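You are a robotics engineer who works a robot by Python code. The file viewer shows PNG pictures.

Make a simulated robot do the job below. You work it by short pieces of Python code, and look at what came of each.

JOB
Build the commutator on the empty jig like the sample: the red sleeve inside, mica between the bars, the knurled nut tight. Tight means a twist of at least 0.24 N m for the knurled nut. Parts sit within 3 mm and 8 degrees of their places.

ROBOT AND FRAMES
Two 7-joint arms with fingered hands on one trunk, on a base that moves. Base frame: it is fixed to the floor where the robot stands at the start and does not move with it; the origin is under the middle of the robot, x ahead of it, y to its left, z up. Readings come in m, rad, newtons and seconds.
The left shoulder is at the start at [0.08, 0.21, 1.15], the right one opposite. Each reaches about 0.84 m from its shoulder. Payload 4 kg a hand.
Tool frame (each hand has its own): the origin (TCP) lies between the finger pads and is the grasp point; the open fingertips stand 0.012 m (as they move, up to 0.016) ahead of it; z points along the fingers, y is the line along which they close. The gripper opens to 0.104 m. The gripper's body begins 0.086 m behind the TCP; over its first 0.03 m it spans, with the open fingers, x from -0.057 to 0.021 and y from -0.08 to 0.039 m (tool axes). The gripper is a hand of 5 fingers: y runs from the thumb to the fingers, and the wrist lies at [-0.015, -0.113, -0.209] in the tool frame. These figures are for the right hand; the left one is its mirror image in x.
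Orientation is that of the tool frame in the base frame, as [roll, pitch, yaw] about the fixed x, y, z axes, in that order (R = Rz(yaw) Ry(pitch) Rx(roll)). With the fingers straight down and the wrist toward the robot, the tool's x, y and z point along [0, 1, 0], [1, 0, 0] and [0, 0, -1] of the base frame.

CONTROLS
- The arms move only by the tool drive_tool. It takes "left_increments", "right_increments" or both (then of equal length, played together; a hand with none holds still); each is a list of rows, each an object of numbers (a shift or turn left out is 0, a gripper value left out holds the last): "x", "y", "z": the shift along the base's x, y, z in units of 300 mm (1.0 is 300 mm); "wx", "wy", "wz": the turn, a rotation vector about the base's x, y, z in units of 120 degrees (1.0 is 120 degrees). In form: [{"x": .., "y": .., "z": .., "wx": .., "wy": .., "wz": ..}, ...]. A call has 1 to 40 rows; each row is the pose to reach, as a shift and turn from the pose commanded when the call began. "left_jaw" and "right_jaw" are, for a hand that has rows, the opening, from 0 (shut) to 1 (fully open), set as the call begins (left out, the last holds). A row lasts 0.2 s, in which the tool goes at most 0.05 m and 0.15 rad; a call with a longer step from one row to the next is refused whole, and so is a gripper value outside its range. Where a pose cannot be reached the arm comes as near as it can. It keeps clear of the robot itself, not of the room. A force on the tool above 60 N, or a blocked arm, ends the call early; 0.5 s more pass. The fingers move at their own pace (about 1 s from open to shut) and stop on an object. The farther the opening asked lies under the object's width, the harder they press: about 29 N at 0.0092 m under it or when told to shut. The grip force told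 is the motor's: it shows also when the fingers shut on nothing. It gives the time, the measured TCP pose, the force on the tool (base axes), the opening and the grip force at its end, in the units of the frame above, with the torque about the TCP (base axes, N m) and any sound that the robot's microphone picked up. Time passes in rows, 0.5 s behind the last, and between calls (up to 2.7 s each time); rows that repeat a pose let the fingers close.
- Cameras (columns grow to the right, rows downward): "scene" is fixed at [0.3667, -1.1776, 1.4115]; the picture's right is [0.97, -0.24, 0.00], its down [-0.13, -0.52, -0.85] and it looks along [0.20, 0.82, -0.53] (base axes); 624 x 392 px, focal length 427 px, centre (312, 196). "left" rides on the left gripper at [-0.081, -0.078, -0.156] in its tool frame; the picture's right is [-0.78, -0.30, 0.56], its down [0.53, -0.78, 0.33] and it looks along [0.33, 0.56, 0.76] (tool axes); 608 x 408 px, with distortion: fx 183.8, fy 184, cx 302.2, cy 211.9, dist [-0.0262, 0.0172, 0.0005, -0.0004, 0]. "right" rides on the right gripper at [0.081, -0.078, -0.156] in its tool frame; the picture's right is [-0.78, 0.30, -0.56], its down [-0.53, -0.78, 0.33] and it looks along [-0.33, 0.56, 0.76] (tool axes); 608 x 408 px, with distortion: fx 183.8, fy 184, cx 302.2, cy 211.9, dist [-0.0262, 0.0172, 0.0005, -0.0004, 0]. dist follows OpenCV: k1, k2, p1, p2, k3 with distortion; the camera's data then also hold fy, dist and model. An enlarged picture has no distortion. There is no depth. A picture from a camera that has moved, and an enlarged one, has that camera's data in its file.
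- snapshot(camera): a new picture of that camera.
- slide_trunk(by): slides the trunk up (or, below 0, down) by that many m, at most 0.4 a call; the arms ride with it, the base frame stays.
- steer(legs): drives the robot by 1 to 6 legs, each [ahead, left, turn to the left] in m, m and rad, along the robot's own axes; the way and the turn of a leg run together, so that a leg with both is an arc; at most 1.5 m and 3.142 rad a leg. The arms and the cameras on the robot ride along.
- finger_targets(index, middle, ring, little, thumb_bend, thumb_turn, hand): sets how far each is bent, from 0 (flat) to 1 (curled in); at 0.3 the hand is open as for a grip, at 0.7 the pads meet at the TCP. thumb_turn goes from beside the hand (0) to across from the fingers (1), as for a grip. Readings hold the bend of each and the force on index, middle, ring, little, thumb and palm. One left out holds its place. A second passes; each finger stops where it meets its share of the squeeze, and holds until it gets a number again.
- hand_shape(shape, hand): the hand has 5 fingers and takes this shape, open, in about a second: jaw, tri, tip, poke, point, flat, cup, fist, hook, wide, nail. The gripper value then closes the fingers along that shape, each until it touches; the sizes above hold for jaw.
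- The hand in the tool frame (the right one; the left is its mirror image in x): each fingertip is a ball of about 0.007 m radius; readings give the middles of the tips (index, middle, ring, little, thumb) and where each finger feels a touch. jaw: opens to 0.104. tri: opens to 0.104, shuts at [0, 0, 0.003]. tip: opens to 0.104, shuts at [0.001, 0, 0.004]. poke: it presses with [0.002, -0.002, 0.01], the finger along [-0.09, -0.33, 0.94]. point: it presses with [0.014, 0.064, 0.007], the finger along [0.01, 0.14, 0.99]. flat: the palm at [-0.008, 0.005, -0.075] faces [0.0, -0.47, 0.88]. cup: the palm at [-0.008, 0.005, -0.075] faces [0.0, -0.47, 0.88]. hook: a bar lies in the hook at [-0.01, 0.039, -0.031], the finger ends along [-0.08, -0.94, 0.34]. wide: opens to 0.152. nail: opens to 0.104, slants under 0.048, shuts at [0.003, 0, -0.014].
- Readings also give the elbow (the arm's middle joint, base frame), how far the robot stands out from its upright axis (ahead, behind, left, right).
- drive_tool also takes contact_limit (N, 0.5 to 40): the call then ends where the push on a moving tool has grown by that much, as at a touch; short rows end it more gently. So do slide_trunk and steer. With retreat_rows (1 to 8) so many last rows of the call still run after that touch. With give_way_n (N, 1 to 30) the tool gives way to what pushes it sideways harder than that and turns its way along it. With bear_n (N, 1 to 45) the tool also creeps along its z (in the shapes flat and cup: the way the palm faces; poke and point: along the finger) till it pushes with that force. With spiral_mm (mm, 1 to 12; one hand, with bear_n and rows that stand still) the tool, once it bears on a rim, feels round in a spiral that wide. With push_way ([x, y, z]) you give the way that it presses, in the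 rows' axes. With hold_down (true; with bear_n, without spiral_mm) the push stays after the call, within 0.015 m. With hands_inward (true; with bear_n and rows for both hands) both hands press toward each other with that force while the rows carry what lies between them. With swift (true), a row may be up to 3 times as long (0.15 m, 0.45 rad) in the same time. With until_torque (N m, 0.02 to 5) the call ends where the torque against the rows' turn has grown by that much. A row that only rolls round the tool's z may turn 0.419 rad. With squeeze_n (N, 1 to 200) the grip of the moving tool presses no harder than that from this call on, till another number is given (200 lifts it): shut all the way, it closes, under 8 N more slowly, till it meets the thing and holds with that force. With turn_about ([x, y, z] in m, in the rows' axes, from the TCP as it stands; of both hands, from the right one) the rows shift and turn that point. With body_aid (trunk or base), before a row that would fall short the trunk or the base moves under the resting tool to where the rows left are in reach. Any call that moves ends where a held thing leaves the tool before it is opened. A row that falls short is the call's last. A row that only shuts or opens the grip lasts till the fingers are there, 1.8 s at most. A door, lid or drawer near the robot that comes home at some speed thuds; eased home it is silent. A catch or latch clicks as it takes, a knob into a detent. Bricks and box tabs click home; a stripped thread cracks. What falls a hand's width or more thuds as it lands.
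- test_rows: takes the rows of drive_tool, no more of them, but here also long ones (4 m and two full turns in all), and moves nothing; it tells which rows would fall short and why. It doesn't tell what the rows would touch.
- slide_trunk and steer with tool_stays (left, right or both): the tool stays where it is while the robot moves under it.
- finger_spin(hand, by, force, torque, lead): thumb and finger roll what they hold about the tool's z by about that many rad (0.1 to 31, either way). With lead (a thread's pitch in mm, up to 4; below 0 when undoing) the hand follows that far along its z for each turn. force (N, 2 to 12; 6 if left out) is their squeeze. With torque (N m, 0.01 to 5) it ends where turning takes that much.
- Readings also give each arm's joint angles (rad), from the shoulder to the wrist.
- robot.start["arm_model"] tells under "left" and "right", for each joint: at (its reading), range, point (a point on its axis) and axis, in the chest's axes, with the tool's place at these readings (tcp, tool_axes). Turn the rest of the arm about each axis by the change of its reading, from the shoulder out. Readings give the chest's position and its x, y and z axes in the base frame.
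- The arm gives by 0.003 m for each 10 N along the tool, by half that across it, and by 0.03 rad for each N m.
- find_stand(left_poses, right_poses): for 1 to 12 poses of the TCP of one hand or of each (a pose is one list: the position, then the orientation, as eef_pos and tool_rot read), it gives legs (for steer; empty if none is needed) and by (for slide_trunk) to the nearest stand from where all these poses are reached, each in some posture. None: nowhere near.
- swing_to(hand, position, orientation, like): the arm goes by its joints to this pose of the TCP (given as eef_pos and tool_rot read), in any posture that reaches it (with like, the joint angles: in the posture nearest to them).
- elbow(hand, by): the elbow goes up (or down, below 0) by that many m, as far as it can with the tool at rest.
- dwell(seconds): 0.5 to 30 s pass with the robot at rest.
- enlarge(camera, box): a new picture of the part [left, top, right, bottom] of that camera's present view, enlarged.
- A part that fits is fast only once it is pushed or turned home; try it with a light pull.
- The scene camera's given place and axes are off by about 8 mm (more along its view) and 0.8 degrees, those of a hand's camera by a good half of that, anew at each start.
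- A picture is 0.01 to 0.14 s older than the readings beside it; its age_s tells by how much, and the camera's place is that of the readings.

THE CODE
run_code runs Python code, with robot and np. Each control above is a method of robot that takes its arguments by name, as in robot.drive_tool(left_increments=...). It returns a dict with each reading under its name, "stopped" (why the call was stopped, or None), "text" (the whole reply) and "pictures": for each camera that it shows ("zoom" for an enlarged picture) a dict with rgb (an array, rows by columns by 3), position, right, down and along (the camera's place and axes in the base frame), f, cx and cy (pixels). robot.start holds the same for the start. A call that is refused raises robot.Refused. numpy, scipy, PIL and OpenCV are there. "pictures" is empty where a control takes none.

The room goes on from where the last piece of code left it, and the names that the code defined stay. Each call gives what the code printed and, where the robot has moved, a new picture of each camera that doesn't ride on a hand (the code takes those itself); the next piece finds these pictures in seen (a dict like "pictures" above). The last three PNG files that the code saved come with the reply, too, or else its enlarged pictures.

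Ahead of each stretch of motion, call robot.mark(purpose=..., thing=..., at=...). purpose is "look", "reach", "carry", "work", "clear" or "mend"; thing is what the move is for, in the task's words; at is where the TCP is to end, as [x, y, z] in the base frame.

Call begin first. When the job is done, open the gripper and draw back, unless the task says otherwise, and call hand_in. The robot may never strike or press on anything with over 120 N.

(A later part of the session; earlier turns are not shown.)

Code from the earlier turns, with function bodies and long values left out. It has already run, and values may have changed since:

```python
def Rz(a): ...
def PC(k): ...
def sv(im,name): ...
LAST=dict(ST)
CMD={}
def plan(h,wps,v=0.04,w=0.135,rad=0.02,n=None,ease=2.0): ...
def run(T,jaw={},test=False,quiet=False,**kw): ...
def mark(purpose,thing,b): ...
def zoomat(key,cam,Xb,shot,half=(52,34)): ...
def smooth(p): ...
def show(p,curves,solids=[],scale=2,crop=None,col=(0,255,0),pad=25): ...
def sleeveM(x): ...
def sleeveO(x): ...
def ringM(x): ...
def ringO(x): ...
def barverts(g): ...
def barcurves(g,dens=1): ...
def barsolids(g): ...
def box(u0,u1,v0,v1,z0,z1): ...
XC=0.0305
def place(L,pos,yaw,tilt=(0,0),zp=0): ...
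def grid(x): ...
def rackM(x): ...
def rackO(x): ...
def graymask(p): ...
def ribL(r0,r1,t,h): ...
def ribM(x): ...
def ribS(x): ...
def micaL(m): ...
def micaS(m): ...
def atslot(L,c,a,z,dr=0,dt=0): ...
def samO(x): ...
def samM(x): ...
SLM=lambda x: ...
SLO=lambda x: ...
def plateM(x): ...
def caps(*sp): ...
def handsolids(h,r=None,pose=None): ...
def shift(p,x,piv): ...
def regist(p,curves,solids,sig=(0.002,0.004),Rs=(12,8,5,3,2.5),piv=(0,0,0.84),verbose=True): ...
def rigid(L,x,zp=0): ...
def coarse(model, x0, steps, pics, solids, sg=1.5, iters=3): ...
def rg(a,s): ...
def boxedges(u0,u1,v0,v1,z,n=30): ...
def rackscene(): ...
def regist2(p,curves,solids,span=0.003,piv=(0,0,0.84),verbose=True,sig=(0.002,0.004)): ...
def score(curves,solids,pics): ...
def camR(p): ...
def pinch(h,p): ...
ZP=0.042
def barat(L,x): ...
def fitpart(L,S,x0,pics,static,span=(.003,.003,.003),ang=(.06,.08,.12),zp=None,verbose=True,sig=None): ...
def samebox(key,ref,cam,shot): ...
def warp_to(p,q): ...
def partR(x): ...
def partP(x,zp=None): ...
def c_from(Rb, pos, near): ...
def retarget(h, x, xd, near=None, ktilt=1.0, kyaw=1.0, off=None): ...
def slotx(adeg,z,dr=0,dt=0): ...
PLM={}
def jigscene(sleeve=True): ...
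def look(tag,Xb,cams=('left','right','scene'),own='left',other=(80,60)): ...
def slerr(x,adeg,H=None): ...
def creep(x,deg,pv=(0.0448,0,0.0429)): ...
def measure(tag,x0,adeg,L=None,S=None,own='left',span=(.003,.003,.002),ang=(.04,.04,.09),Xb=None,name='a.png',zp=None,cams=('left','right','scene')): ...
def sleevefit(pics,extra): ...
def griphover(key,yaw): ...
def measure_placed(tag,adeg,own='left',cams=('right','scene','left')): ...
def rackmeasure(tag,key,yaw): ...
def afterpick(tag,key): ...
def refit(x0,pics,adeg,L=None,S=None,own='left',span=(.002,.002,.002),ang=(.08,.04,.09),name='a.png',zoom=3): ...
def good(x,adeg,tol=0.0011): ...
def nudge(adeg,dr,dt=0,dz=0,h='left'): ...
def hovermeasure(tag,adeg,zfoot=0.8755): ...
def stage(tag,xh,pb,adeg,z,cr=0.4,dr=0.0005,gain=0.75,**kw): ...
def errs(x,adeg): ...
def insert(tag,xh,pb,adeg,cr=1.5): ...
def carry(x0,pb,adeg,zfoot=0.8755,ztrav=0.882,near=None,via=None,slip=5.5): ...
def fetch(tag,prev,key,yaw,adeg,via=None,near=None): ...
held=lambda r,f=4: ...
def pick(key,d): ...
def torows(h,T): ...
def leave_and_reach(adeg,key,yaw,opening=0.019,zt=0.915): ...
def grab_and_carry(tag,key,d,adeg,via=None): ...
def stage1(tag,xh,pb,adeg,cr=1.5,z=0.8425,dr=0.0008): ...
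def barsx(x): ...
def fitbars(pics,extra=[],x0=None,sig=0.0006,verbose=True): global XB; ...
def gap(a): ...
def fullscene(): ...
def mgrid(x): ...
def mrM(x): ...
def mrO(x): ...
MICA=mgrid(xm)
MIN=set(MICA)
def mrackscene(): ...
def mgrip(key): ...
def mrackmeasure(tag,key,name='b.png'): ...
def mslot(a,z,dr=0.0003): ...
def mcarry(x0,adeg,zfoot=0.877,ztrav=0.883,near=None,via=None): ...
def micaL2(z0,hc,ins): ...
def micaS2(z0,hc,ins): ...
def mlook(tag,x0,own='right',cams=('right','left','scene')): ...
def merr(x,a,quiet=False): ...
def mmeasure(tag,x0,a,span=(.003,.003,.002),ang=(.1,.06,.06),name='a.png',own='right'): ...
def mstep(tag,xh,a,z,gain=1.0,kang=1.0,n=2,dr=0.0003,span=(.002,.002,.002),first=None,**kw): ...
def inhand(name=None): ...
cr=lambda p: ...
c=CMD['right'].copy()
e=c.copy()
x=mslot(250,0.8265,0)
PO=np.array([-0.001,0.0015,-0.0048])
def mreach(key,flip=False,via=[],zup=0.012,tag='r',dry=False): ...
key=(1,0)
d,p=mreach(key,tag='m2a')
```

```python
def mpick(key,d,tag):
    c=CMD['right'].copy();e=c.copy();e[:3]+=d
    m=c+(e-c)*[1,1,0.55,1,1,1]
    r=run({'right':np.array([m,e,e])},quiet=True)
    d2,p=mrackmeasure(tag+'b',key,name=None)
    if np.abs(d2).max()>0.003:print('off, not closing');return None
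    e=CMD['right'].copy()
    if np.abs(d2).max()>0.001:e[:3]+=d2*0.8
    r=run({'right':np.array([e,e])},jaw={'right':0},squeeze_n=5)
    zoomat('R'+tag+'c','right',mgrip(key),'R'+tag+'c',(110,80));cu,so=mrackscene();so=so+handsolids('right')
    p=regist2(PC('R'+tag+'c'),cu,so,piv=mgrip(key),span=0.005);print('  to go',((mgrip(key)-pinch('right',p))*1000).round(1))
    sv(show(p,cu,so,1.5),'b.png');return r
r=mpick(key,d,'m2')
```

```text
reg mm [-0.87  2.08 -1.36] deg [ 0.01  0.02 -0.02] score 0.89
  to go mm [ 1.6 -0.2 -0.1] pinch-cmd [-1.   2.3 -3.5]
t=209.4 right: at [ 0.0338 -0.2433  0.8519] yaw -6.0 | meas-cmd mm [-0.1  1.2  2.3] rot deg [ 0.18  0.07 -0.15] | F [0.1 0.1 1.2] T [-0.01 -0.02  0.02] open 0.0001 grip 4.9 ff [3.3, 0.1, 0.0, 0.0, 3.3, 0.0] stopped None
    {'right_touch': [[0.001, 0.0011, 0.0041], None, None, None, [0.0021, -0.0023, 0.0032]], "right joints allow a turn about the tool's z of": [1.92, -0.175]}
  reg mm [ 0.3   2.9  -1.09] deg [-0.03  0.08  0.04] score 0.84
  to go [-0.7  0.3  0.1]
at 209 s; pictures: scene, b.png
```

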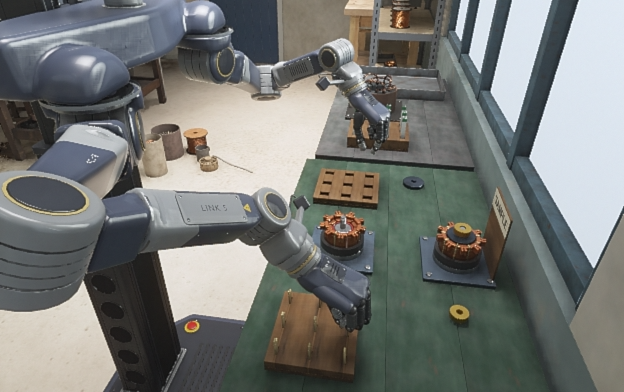

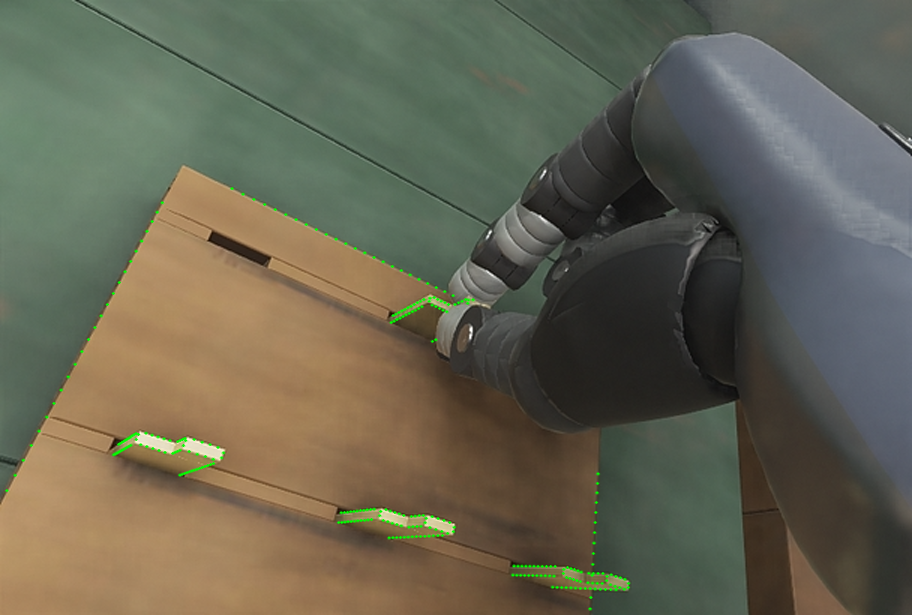

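```python
def mgo(key,a,tag,**kw):
    x0=MICA[key].copy();x0[4:]=0
    r=mcarry(x0,a,**kw)
    if r is None:return None,None
    MIN.discard(key)
    x,pics=mmeasure(tag,mslot(a,kw.get('zfoot',0.877)),a,span=(.004,.004,.003),ang=(.12,.09,.06))
    print('  pinch in mica',(((pinch('right',pics[0])-partP(x))@partR(x)+[XC,0,ZP])*1000).round(1))
    return x,pics
xh,pics=mgo(key,290,'m2d')
```

```text
t=213.2 right: at [ 0.0103 -0.0317  0.9203] yaw 13.8 | meas-cmd mm [-2.2  1.2  0.3] rot deg [ 0.35 -0.02  0.16] | F [ 0.5 -0.7 -0.1] T [ 0.02 -0.04 -0.01] open 0.0001 grip 4.8 ff [4.8, 0.0, 0.1, 0.0, 4.9, 0.0] stopped None
    {'right_touch': [[0.001, 0.0015, 0.004], None, None, None, [0.0009, -0.001, 0.0031]], "right joints allow a turn about the tool's z of": [1.745, -4.014]}
  reg Rm2d [-1.4  1.2 -0.3] 0.67;  reg Lm2d [-0.9  1.8 -0.1] 0.66;  reg Sm2d [ 0.2  0.5 -0.4] 0.75;
  part [ 0.011  -0.0258  0.8764] yaw 288.2 tilt rad/tan 0.0 -0.4 sd [0.1  0.18 0.18] [0.3 0.2 0.4] score [np.float64(0.87), np.float64(0.92), np.float64(0.77)]
  gap 290: foot dr -0.98 dt 1.01 z 0.8764 | top dr -1.27 dt 1.00 | dyaw -2.0
  pinch in mica [35.1  0.3 38.7]
at 213 s; pictures: scene, a.png
```

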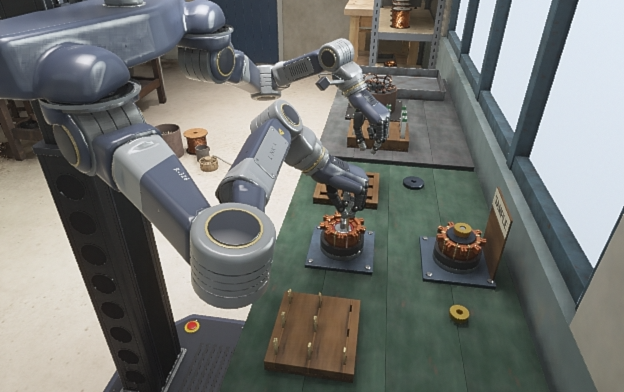

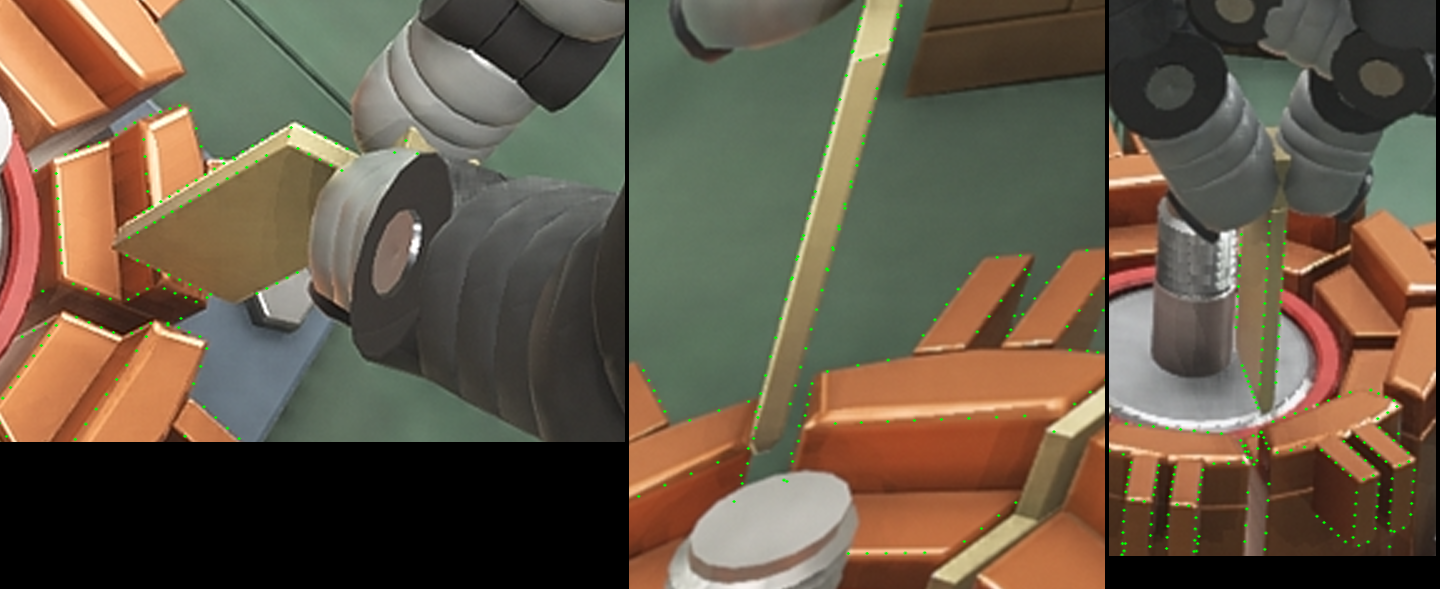

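```python
xh,pics=mstep('m2e',xh,290,0.8645,first=0.003,n=2,contact_limit=2.5)
```

```text
t=214.4 right: at [ 0.0113 -0.0319  0.9097] yaw 15.8 | meas-cmd mm [-1.   2.7  1.6] rot deg [ 0.35 -0.01  0.12] | F [-0.7  0.4  0.3] T [-0.04 -0.03  0.  ] open 0.0001 grip 4.9 ff [4.8, 0.0, 0.1, 0.0, 4.8, 0.0] stopped None
    {'right_touch': [[0.0013, 0.0015, 0.0034], None, None, None, [0.0008, -0.0007, 0.003]], "right joints allow a turn about the tool's z of": [1.745, -4.014]}
  reg Rm2e [-0.2  0.4 -0.4] 0.65;  reg Lm2e [-1.   2.   0.2] 0.65;  reg Sm2e [ 0.2  0.6 -0.4] 0.73;
  part [ 0.0104 -0.0284  0.8655] yaw 289.8 tilt rad/tan -0.1 0.5 sd [0.1  0.17 0.18] [0.4 0.2 0.4] score [np.float64(0.9), np.float64(0.89), np.float64(0.73)]
  gap 290: foot dr 0.59 dt -0.43 z 0.8655 | top dr 1.00 dt -0.39 | dyaw -0.4
  pinch in mica [34.9  0.3 39. ]
at 214 s; pictures: scene, a.png
```

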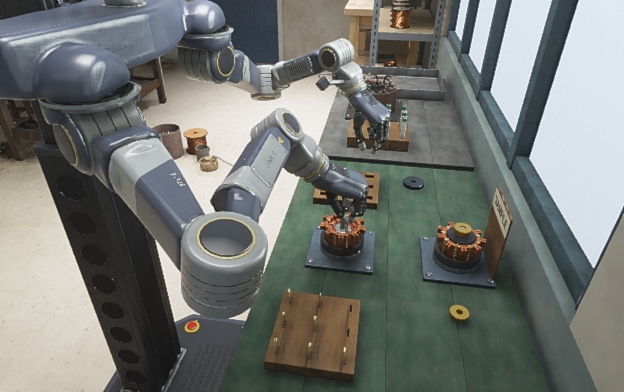

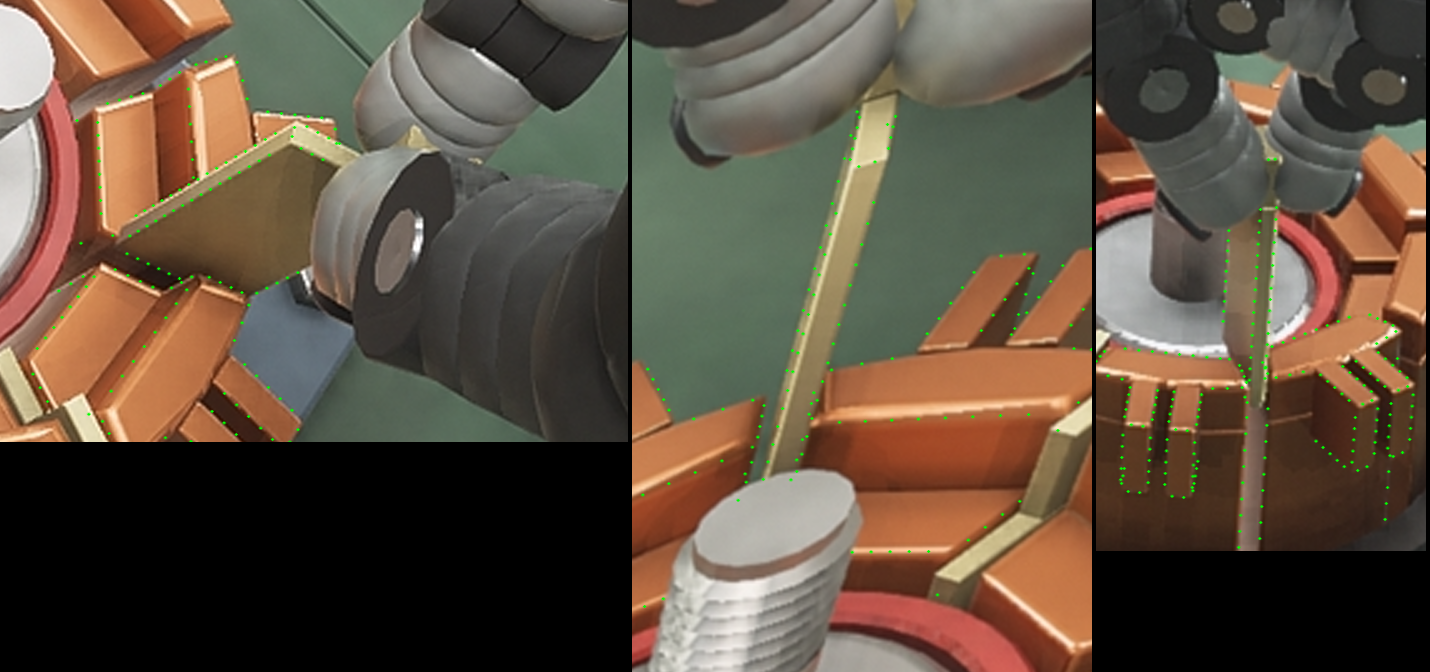

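```python
def mdown(tag,xh,a,z=0.842,gain=0.5):
    x,pics=mstep(tag,xh,a,z,gain=gain,kang=0.6,n=4,dr=0.0004,contact_limit=2.5)
    return x,pics
def mrelease(tag,a):
    c=CMD['right'].copy();e=c.copy();e[2]+=0.002
    mark('clear','mica',e)
    r=run({'right':np.array([c,e])},jaw={'right':0.014},quiet=True)
    x,pics=mmeasure(tag,mslot(a,0.8265,0),a,span=(.002,.002,.004),name='b.png')
    return x,pics
xh,pics=mdown('m2f',xh,290)
if not LAST['stopped'] and xh[2]<0.8445:
    xh,pics=mrelease('m2g',290)
```

```text
t=215.8 right: at [ 0.0103 -0.0327  0.887 ] yaw 16.5 | meas-cmd mm [-2.   1.6  2.4] rot deg [-0.05  0.36 -0.25] | F [-0.  -0.2 -0.1] T [ 0.01 -0.03  0.02] open 0.0001 grip 4.6 ff [4.9, 0.0, 0.0, 0.0, 4.9, 0.1] stopped None
    {'right_touch': [[0.0016, 0.0009, 0.0036], None, None, None, [0.0005, -0.0001, 0.0033]], "right joints allow a turn about the tool's z of": [1.745, -4.014]}
  reg Rm2f [-1.6  1.9 -1.2] 0.64;  reg Lm2f [-0.9  1.9 -0. ] 0.65;  reg Sm2f [ 0.1  0.7 -0.6] 0.72;
  part [ 0.0096 -0.0274  0.841 ] yaw 289.8 tilt rad/tan 1.4 -1.3 sd [0.14 0.24 0.24] [0.9 0.5 0.8] score [np.float64(0.9), np.float64(0.72), np.float64(0.82)]
  gap 290: foot dr 0.72 dt 0.12 z 0.8410 | top dr -0.24 dt -0.87 | dyaw -0.4
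  pinch in mica [35.   0.3 38.8]
  reg Rm2g [-0.8  2.  -0.5] 0.65;  reg Lm2g [-0.9  1.9 -0. ] 0.67;  reg Sm2g [ 0.1  0.6 -0.5] 0.72;
  part [ 0.0098 -0.0271  0.8266] yaw 289.3 tilt rad/tan -0.5 0.8 sd [0.11 0.12 0.18] [1.  0.5 1.1] score [np.float64(0.91), np.float64(0.72), np.float64(0.78)]
  gap 290: foot dr -1.04 dt -0.95 z 0.8267 | top dr -0.46 dt -0.55 | dyaw -0.9
at 218 s; pictures: scene, a.png, b.png
```

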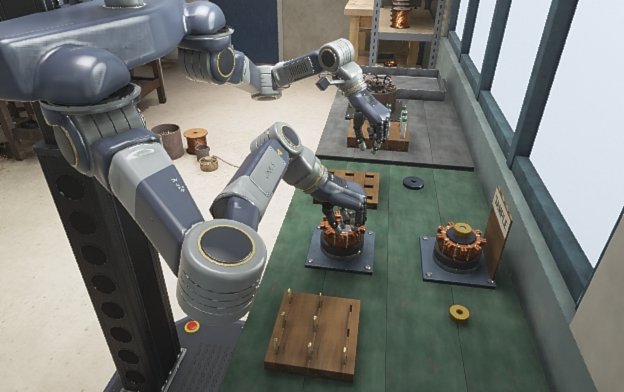

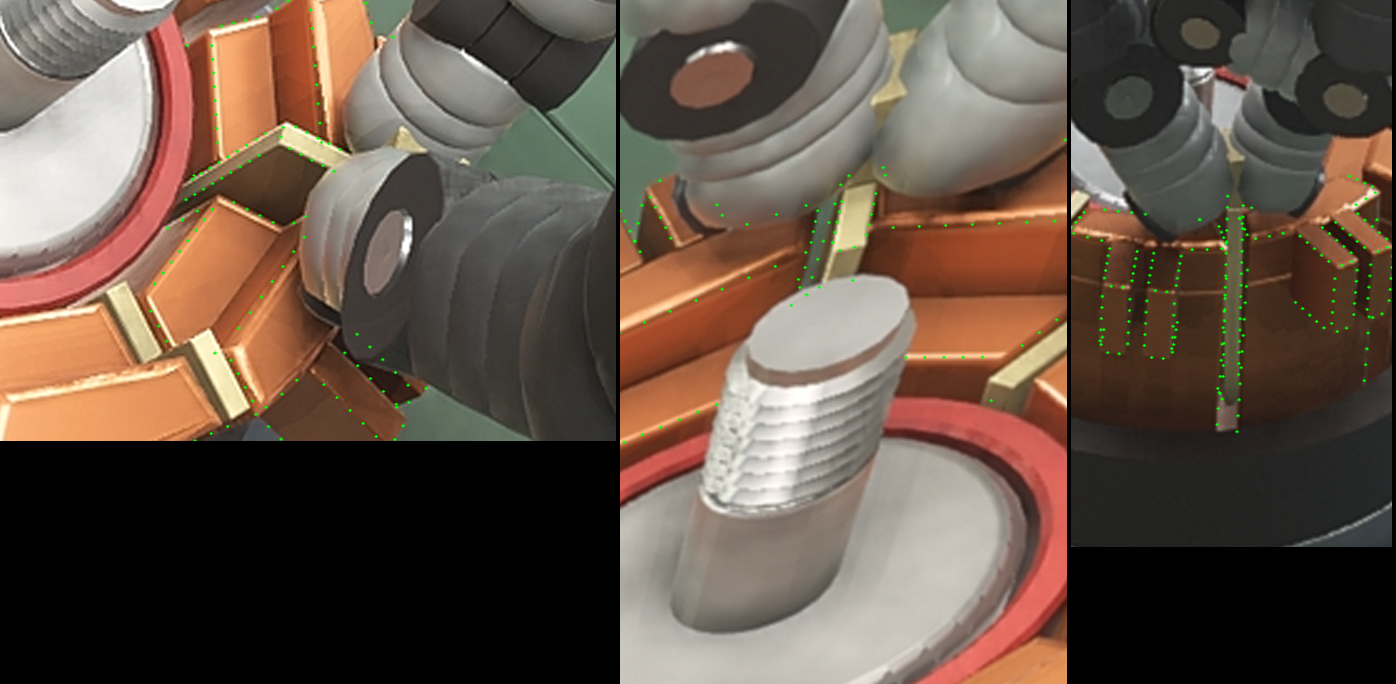

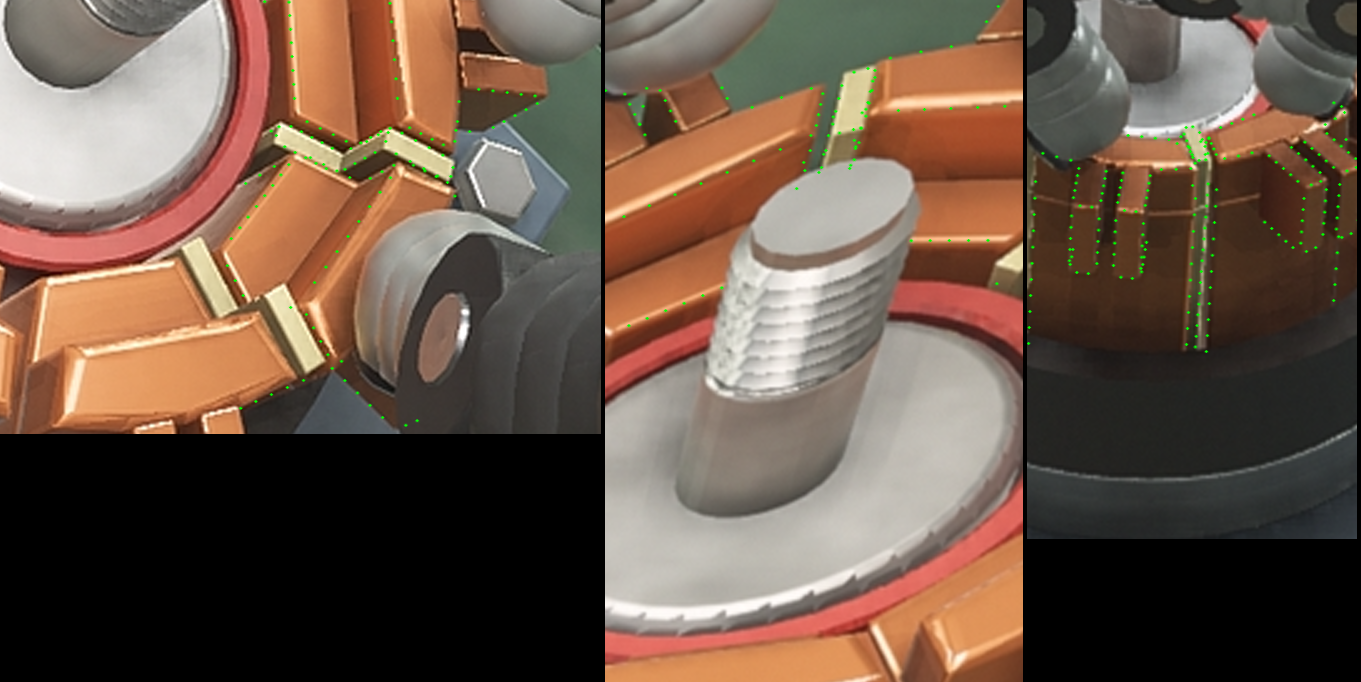

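```python
PLM[290]=mslot(290,0.8265,-0.0003)
fitbars(pics,handsolids('right'),sig=0.0004)
key=(1,-1)
d,p=mreach(key,tag='m3a')
```

```text
fit [(764, 0.51), (741, 0.49), (446, 0.48)]
  bars dr [-0.   0.4  0.1  0.3  0.1 -0.   0.7 -0.6  0.2] 
       dt [ 0.3  0.2  0.3 -0.  -0.5 -0.2  0.2  0.1 -0.2] 
     dyaw [ 0.1  0.6 -1.1  0.9  0.3  1.8 -0.2  1.   2.9] z 0.8213
  gaps {10: (np.float64(0.23), np.float64(3.39)), 50: (np.float64(0.3), np.float64(3.37)), 90: (np.float64(0.15), np.float64(3.3)), 130: (np.float64(0.16), np.float64(3.06)), 170: (np.float64(-0.23), np.float64(2.9)), 210: (np.float64(-0.38), np.float64(3.54)), 250: (np.float64(0.27), np.float64(3.62)), 290: (np.float64(-0.11), np.float64(3.14)), 330: (np.float64(0.07), np.float64(2.62))}
t=219.8 right: at [ 0.0309 -0.2991  0.8684] yaw -5.8 | meas-cmd mm [-3.1 -0.1  1.5] rot deg [ 0.29  0.33 -0.35] | F [ 0.  -0.1  0.4] T [0.01 0.   0.02] open 0.0161 grip 0.0 ff [0.1, 0.1, 0.1, 0.1, 0.0, 0.1] stopped None
    {"right joints allow a turn about the tool's z of": [2.094, -0.524]}
  reg mm [-0.89  1.79 -0.42] deg [-0.06  0.07 -0.08] score 0.9
  to go mm [  0.3   0.6 -16.4] pinch-cmd [-1.1  1.  -4.4]
at 220 s; pictures: scene, b.png
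```

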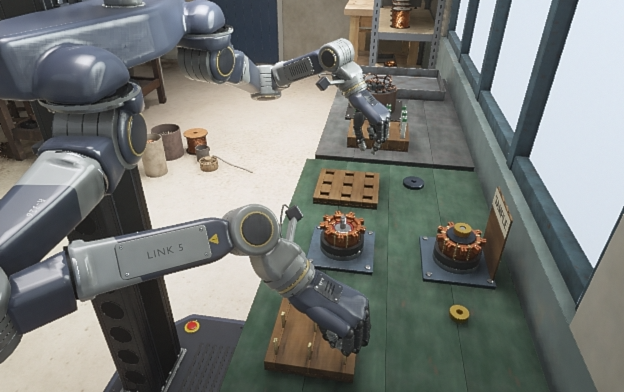

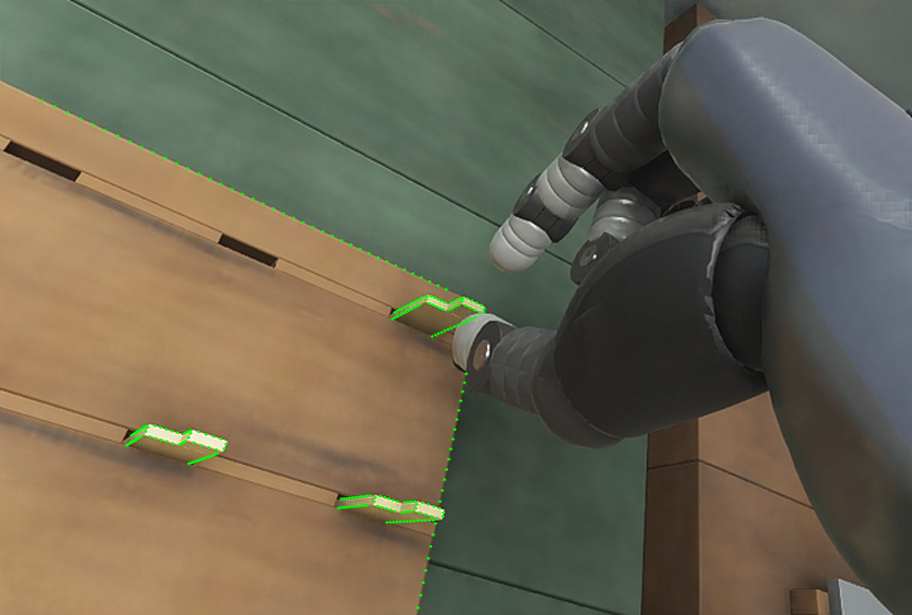

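```python
r=mpick(key,d*[0.6,0.6,1]+[0,0,0.0004],'m3')
if r is not None and r['right_touch'][0] is not None:
    xh,pics=mgo(key,330,'m3d')
```

```text
reg mm [-1.02  1.47 -0.76] deg [-0.05  0.01 -0.02] score 0.92
  to go mm [-0.2  0.9 -1.4] pinch-cmd [-0.8  0.4 -3.4]
t=221.4 right: at [ 0.0321 -0.298   0.8512] yaw -5.9 | meas-cmd mm [-2.  -0.1  1.4] rot deg [ 0.12  0.2  -0.25] | F [0.  0.  0.6] T [ 0.03  0.04 -0.01] open 0.0 grip 3.4 ff [1.1, 0.0, 0.1, 0.0, 1.1, 0.0] stopped None
    {'right_touch': [[0.0012, 0.0012, 0.0038], None, None, None, [0.0011, 0.0, 0.0043]], "right joints allow a turn about the tool's z of": [2.094, -0.524]}
  reg mm [-0.94  2.22 -0.88] deg [-0.14 -0.05 -0.1 ] score 0.82
  to go [ 0.1 -0.1 -0.2]
t=224.9 right: at [ 0.0287 -0.0152  0.9215] yaw 55.1 | meas-cmd mm [-0.1  1.2  1.3] rot deg [0.06 0.05 0.04] | F [0.2 0.3 0.7] T [-0.01  0.01  0.  ] open 0.0 grip 5.3 ff [5.1, 0.0, 0.0, 0.0, 5.1, 0.1] stopped None
    {'right_touch': [[0.0004, 0.0018, 0.0026], None, None, None, [0.0013, -0.0002, 0.0032]], "right joints allow a turn about the tool's z of": [2.618, -3.142]}
  reg Rm3d [-0.5  1.6 -1.9] 0.67;  reg Lm3d [-0.8  1.8 -0.1] 0.66;  reg Sm3d [ 0.1  0.8 -0.6] 0.75;
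  part [ 0.0266 -0.0112  0.8771] yaw 330.7 tilt rad/tan 1.3 -0.6 sd [0.13 0.12 0.09] [0.5 0.2 0.3] score [np.float64(0.88), np.float64(0.77), np.float64(0.77)]
  gap 330: foot dr -0.80 dt 3.22 z 0.8771 | top dr -1.23 dt 2.27 | dyaw -0.6
  pinch in mica [33.7 -1.3 39.4]
at 225 s; pictures: scene, b.png, a.png
```

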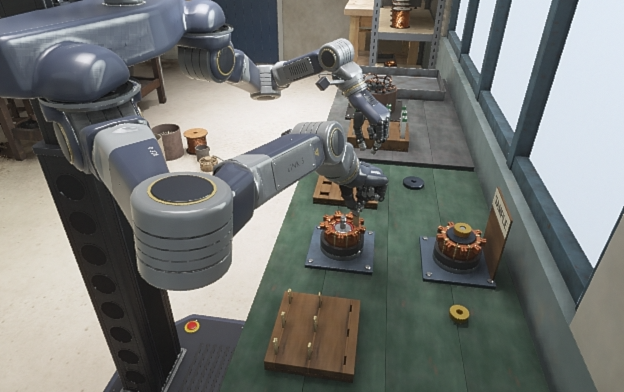

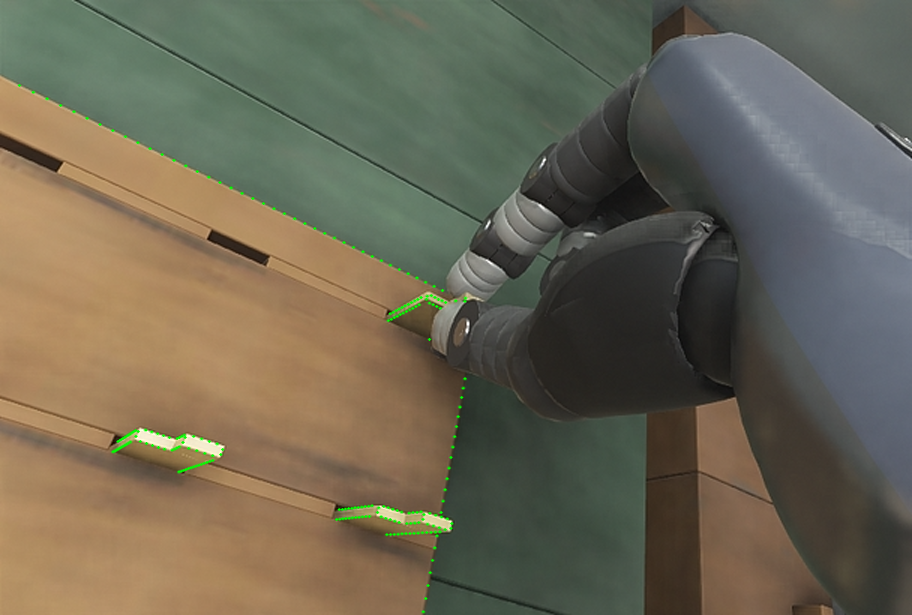

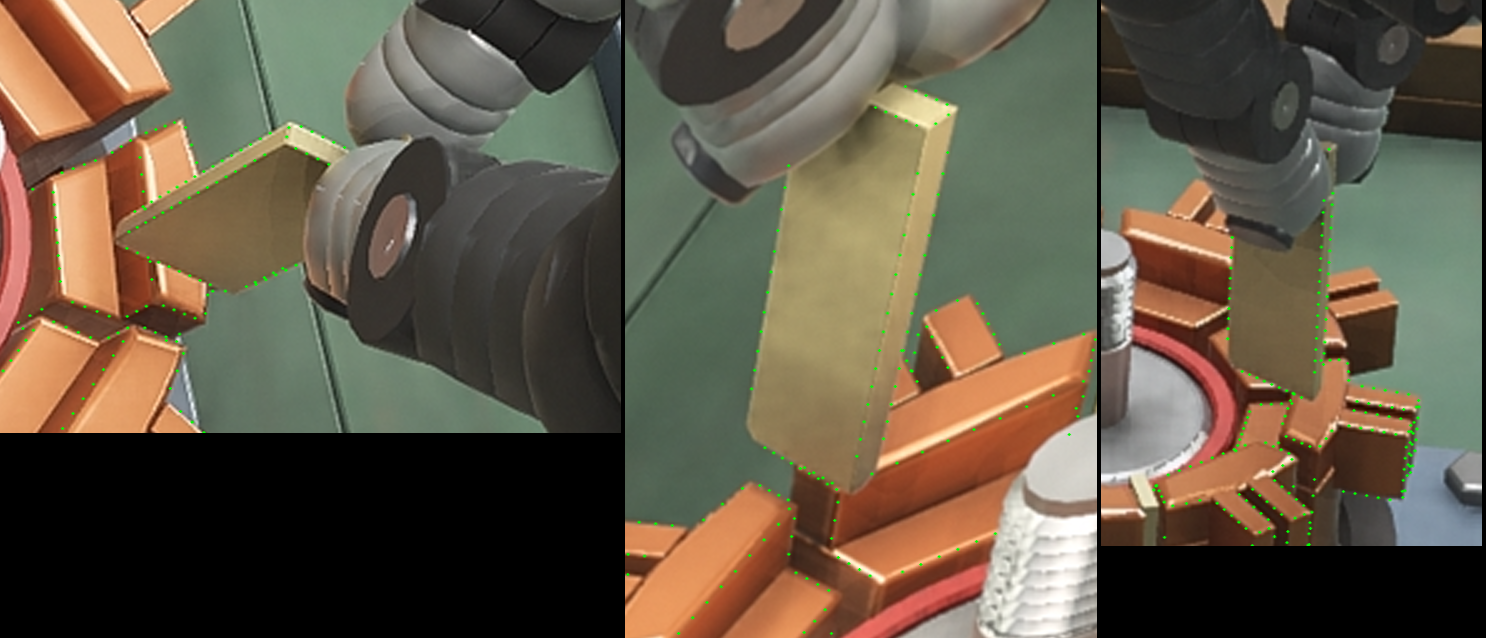

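```python
xh,pics=mstep('m3e',xh,330,0.8725,gain=0.85,kang=0.8,n=1)
```

```text
t=225.6 right: at [ 0.0285 -0.0165  0.9175] yaw 55.7 | meas-cmd mm [-0.4  2.2  2. ] rot deg [ 0.14  0.14 -0.09] | F [-0.9 -0.6 -0.9] T [-0.01  0.03 -0.05] open 0.0 grip 4.1 ff [5.1, 0.1, 0.0, 0.0, 5.0, 0.0] stopped None
    {'right_touch': [[0.0005, 0.0022, 0.0031], None, None, None, [0.0008, 0.0002, 0.0029]], "right joints allow a turn about the tool's z of": [2.618, -3.142]}
  reg Rm3e [-1.5 -0.5 -0.4] 0.66;  reg Lm3e [-0.9  1.7  0. ] 0.67;  reg Sm3e [ 0.1  0.8 -0.6] 0.75;
  part [ 0.027  -0.0135  0.8727] yaw 331.5 tilt rad/tan 0.3 0.1 sd [0.12 0.13 0.09] [0.5 0.2 0.3] score [np.float64(0.87), np.float64(0.81), np.float64(0.81)]
  gap 330: foot dr 0.19 dt 0.70 z 0.8727 | top dr 0.25 dt 0.46 | dyaw 0.2
  pinch in mica [33.7 -1.4 39.3]
at 226 s; pictures: scene, a.png
```

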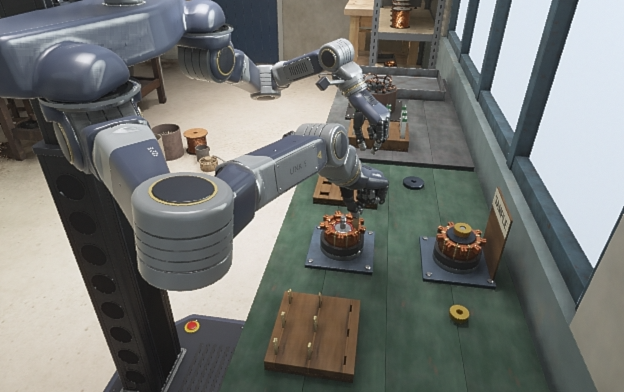

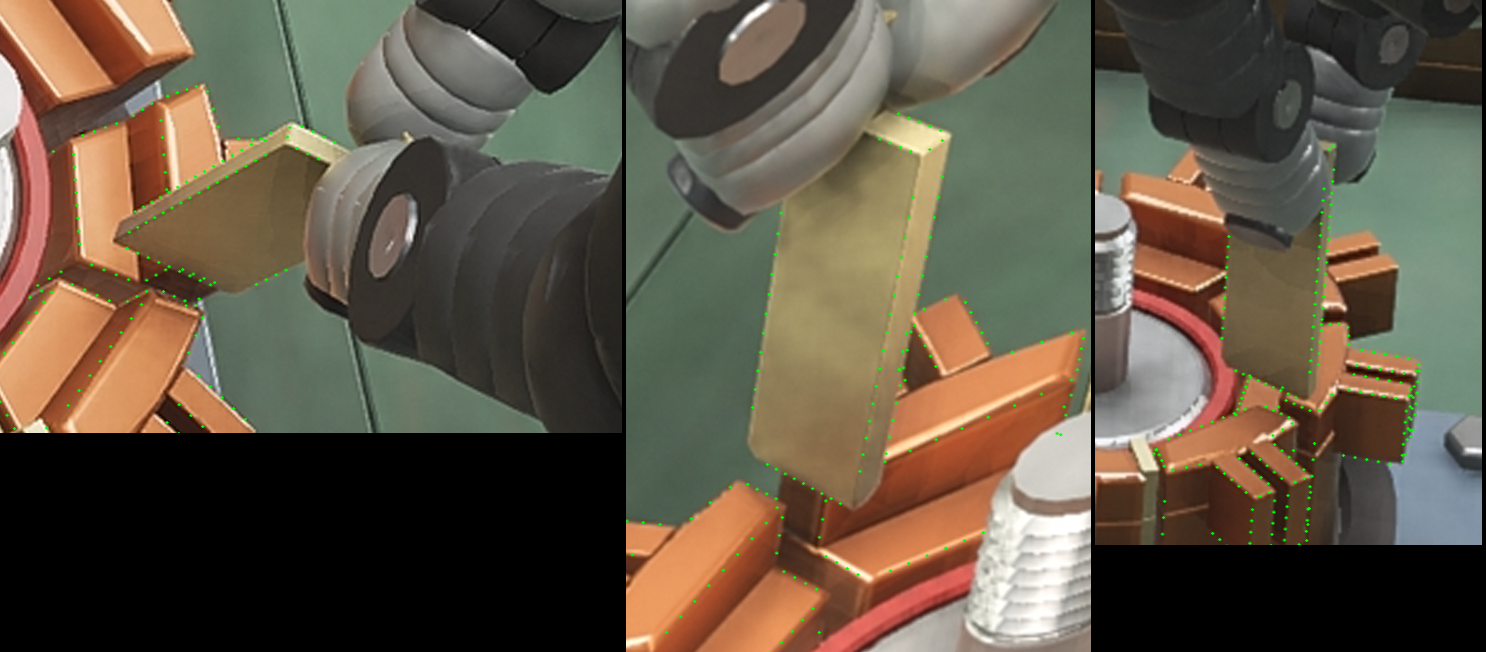

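```python
xh,pics=mstep('m3f',xh,330,0.861,gain=0.8,kang=0.5,first=0.001,n=2,contact_limit=2.5)
```

```text
t=226.7 right: at [ 0.0268 -0.0178  0.9046] yaw 55.8 | meas-cmd mm [-2.   1.3  0.8] rot deg [-0.07  0.21 -0.25] | F [-0.4 -0.4 -0.7] T [ 0.01  0.03 -0.02] open 0.0 grip 5.0 ff [5.1, 0.0, 0.0, 0.0, 5.1, 0.1] stopped None
    {'right_touch': [[0.0011, 0.0022, 0.0026], None, None, None, [0.0015, -0.0006, 0.0024]], "right joints allow a turn about the tool's z of": [2.618, -3.142]}
  reg Rm3f [-0.6  0.2 -0.7] 0.65;  reg Lm3f [-0.9  1.7 -0.1] 0.66;  reg Sm3f [ 0.1  0.6 -0.5] 0.74;
  part [ 0.0263 -0.0141  0.8608] yaw 331.9 tilt rad/tan 0.3 0.2 sd [0.14 0.14 0.12] [0.6 0.2 0.4] score [np.float64(0.82), np.float64(0.71), np.float64(0.53)]
  gap 330: foot dr -0.28 dt -0.17 z 0.8608 | top dr -0.15 dt -0.35 | dyaw 0.5
  pinch in mica [33.6 -1.5 39.5]
at 227 s; pictures: scene, a.png
```

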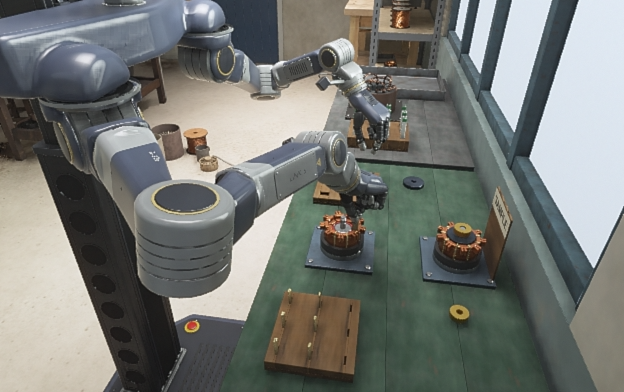

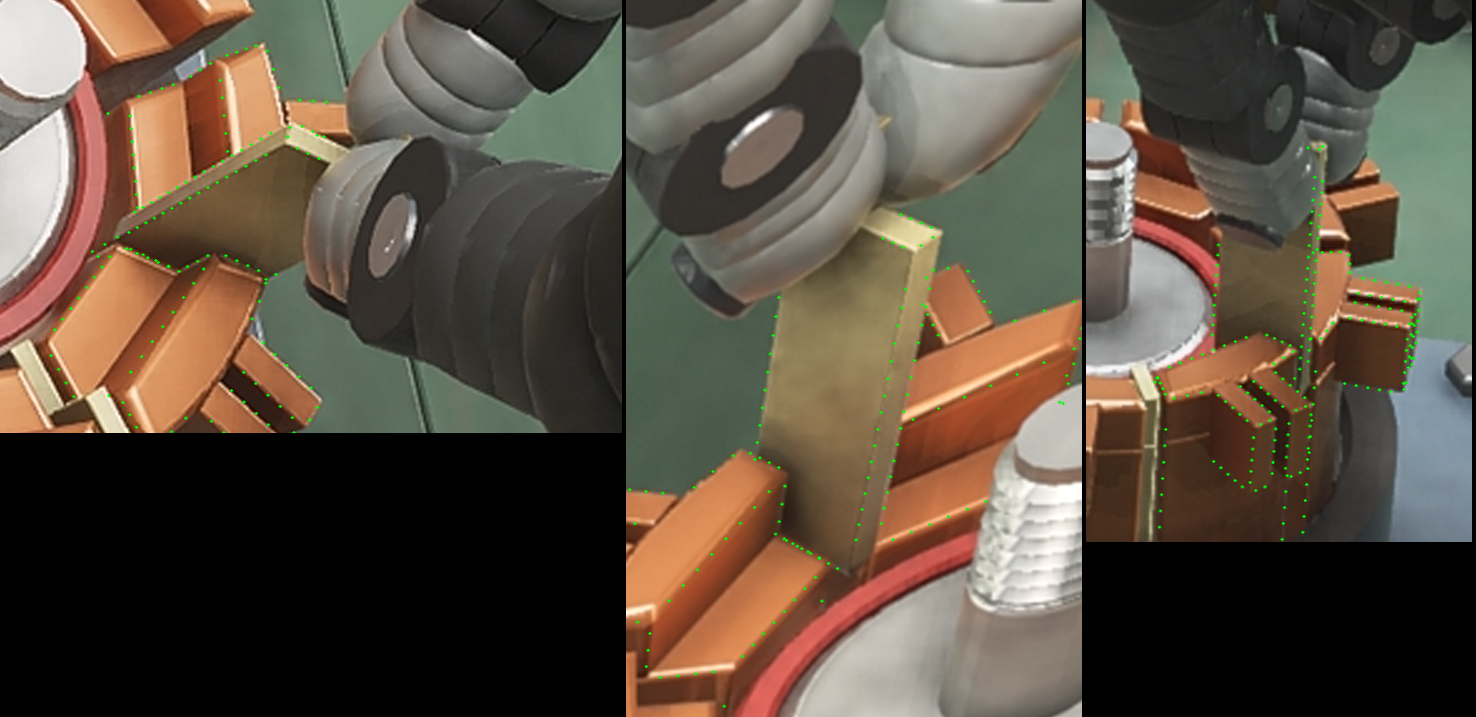

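```python
xh,pics=mdown('m3g',xh,330,z=0.8425,gain=0.7)
if not LAST['stopped'] and xh[2]<0.845:
    xh,pics=mrelease('m3h',330)
```

```text
t=228.1 right: at [ 0.0282 -0.0183  0.8879] yaw 55.1 | meas-cmd mm [-1.   0.8  2.3] rot deg [0.24 0.08 0.05] | F [ 0.9 -0.1 -0.7] T [0.01 0.   0.03] open 0.0 grip 5.3 ff [4.7, 0.0, 0.0, 0.0, 4.7, 0.0] stopped None
    {'right_touch': [[0.0012, 0.0019, 0.0033], None, None, None, [-0.0002, -0.0004, 0.0045]], "right joints allow a turn about the tool's z of": [2.618, -3.142]}
  reg Rm3g [-0.8  0.4 -0.5] 0.62;  reg Lm3g [-0.9  1.9 -0. ] 0.67;  reg Sm3g [ 0.1  0.6 -0.5] 0.74;
  part [ 0.0268 -0.0146  0.8423] yaw 333.0 tilt rad/tan 1.3 -0.5 sd [0.16 0.17 0.14] [1.  0.5 0.5] score [np.float64(0.85), np.float64(0.86), np.float64(0.84)]
  gap 330: foot dr 0.86 dt 0.41 z 0.8423 | top dr 0.56 dt -0.53 | dyaw 1.6
  pinch in mica [33.4 -1.  39.4]
  reg Rm3h [-1.2  1.4 -1. ] 0.61;  reg Lm3h [-0.9  1.9  0. ] 0.68;  reg Sm3h [ 0.1  0.2 -0.2] 0.73;
  part [ 0.0268 -0.0141  0.8266] yaw 331.6 tilt rad/tan -0.4 1.9 sd [0.1  0.09 0.1 ] [1.1 1.  0.7] score [np.float64(0.86), np.float64(0.68), np.float64(0.8)]
  gap 330: foot dr -1.05 dt -0.49 z 0.8267 | top dr 0.31 dt -0.15 | dyaw 0.3
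at 230 s; pictures: scene, a.png, b.png
```

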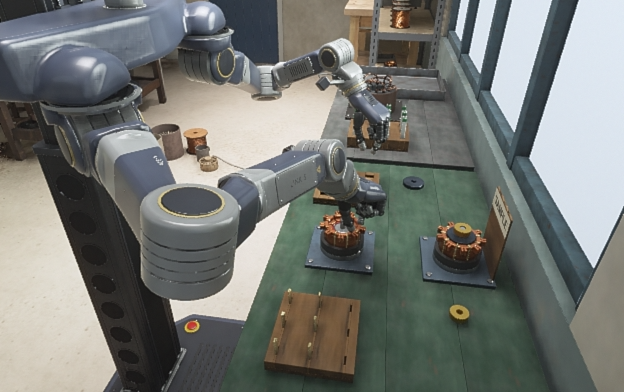

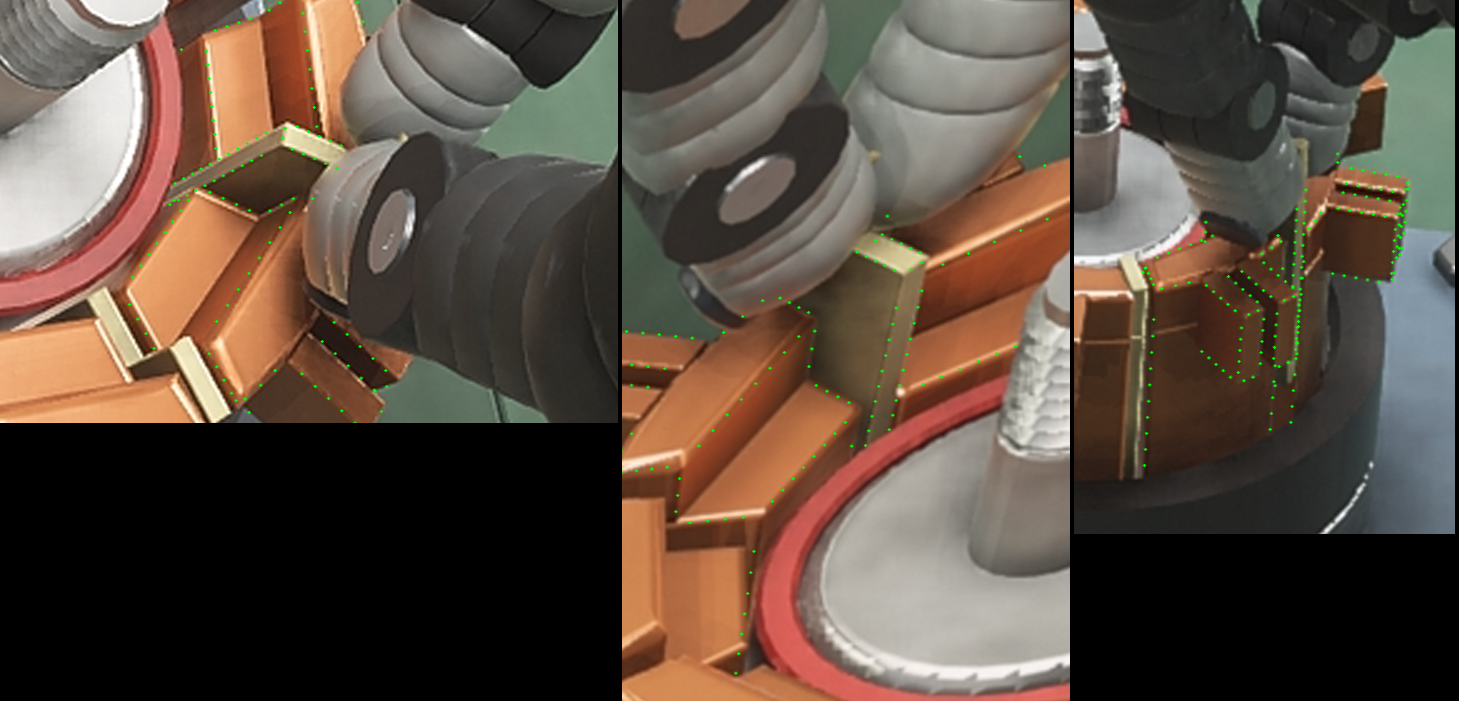

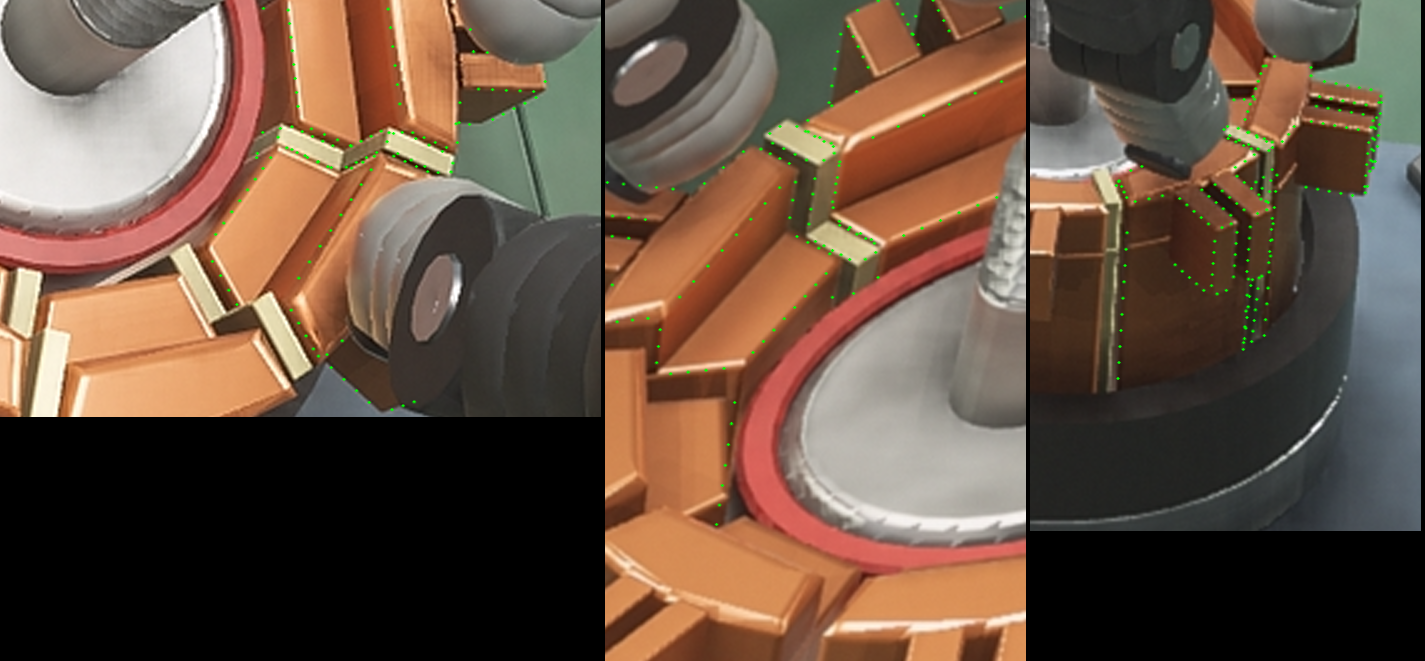

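```python
PLM[330]=mslot(330,0.8265,0)
fitbars(pics,handsolids('right'),sig=0.0004)
for key in sorted(MIN):
    gp=mgrip(key);yaw=np.radians(173.8);e=np.r_[gp-Rz(yaw)@PO,yaw,np.radians(-6.4),0]
    T=plan('right',[[*CMD['right'][:2],0.92],[e[0],e[1],0.90,*e[3:]],e],v=0.04,w=0.145)
    print(key,run({'right':T},test=True))
```

```text
fit [(796, 0.53), (687, 0.49), (641, 0.5)]
  bars dr [ 0.1  0.3  0.1  0.4  0.1 -0.1  0.6 -0.5  0.2] 
       dt [ 0.3  0.3  0.3 -0.1 -0.4 -0.3  0.1  0.1 -0.1] 
     dyaw [ 0.2  0.3 -0.9  0.8 -0.1  1.7 -0.1  0.9  2.7] z 0.8213
  gaps {10: (np.float64(0.31), np.float64(3.39)), 50: (np.float64(0.35), np.float64(3.43)), 90: (np.float64(0.19), np.float64(3.24)), 130: (np.float64(0.14), np.float64(3.08)), 170: (np.float64(-0.25), np.float64(3.01)), 210: (np.float64(-0.43), np.float64(3.35)), 250: (np.float64(0.19), np.float64(3.64)), 290: (np.float64(-0.12), np.float64(3.26)), 330: (np.float64(0.11), np.float64(2.77))}
(-1, -1) ['every row is in reach']
(-1, 0) ['every row is in reach']
(-1, 1) ['every row is in reach']
(0, -1) ['every row is in reach']
(0, 0) ['every row is in reach']
(0, 1) ['every row is in reach']
at 230 s; pictures: scene
```

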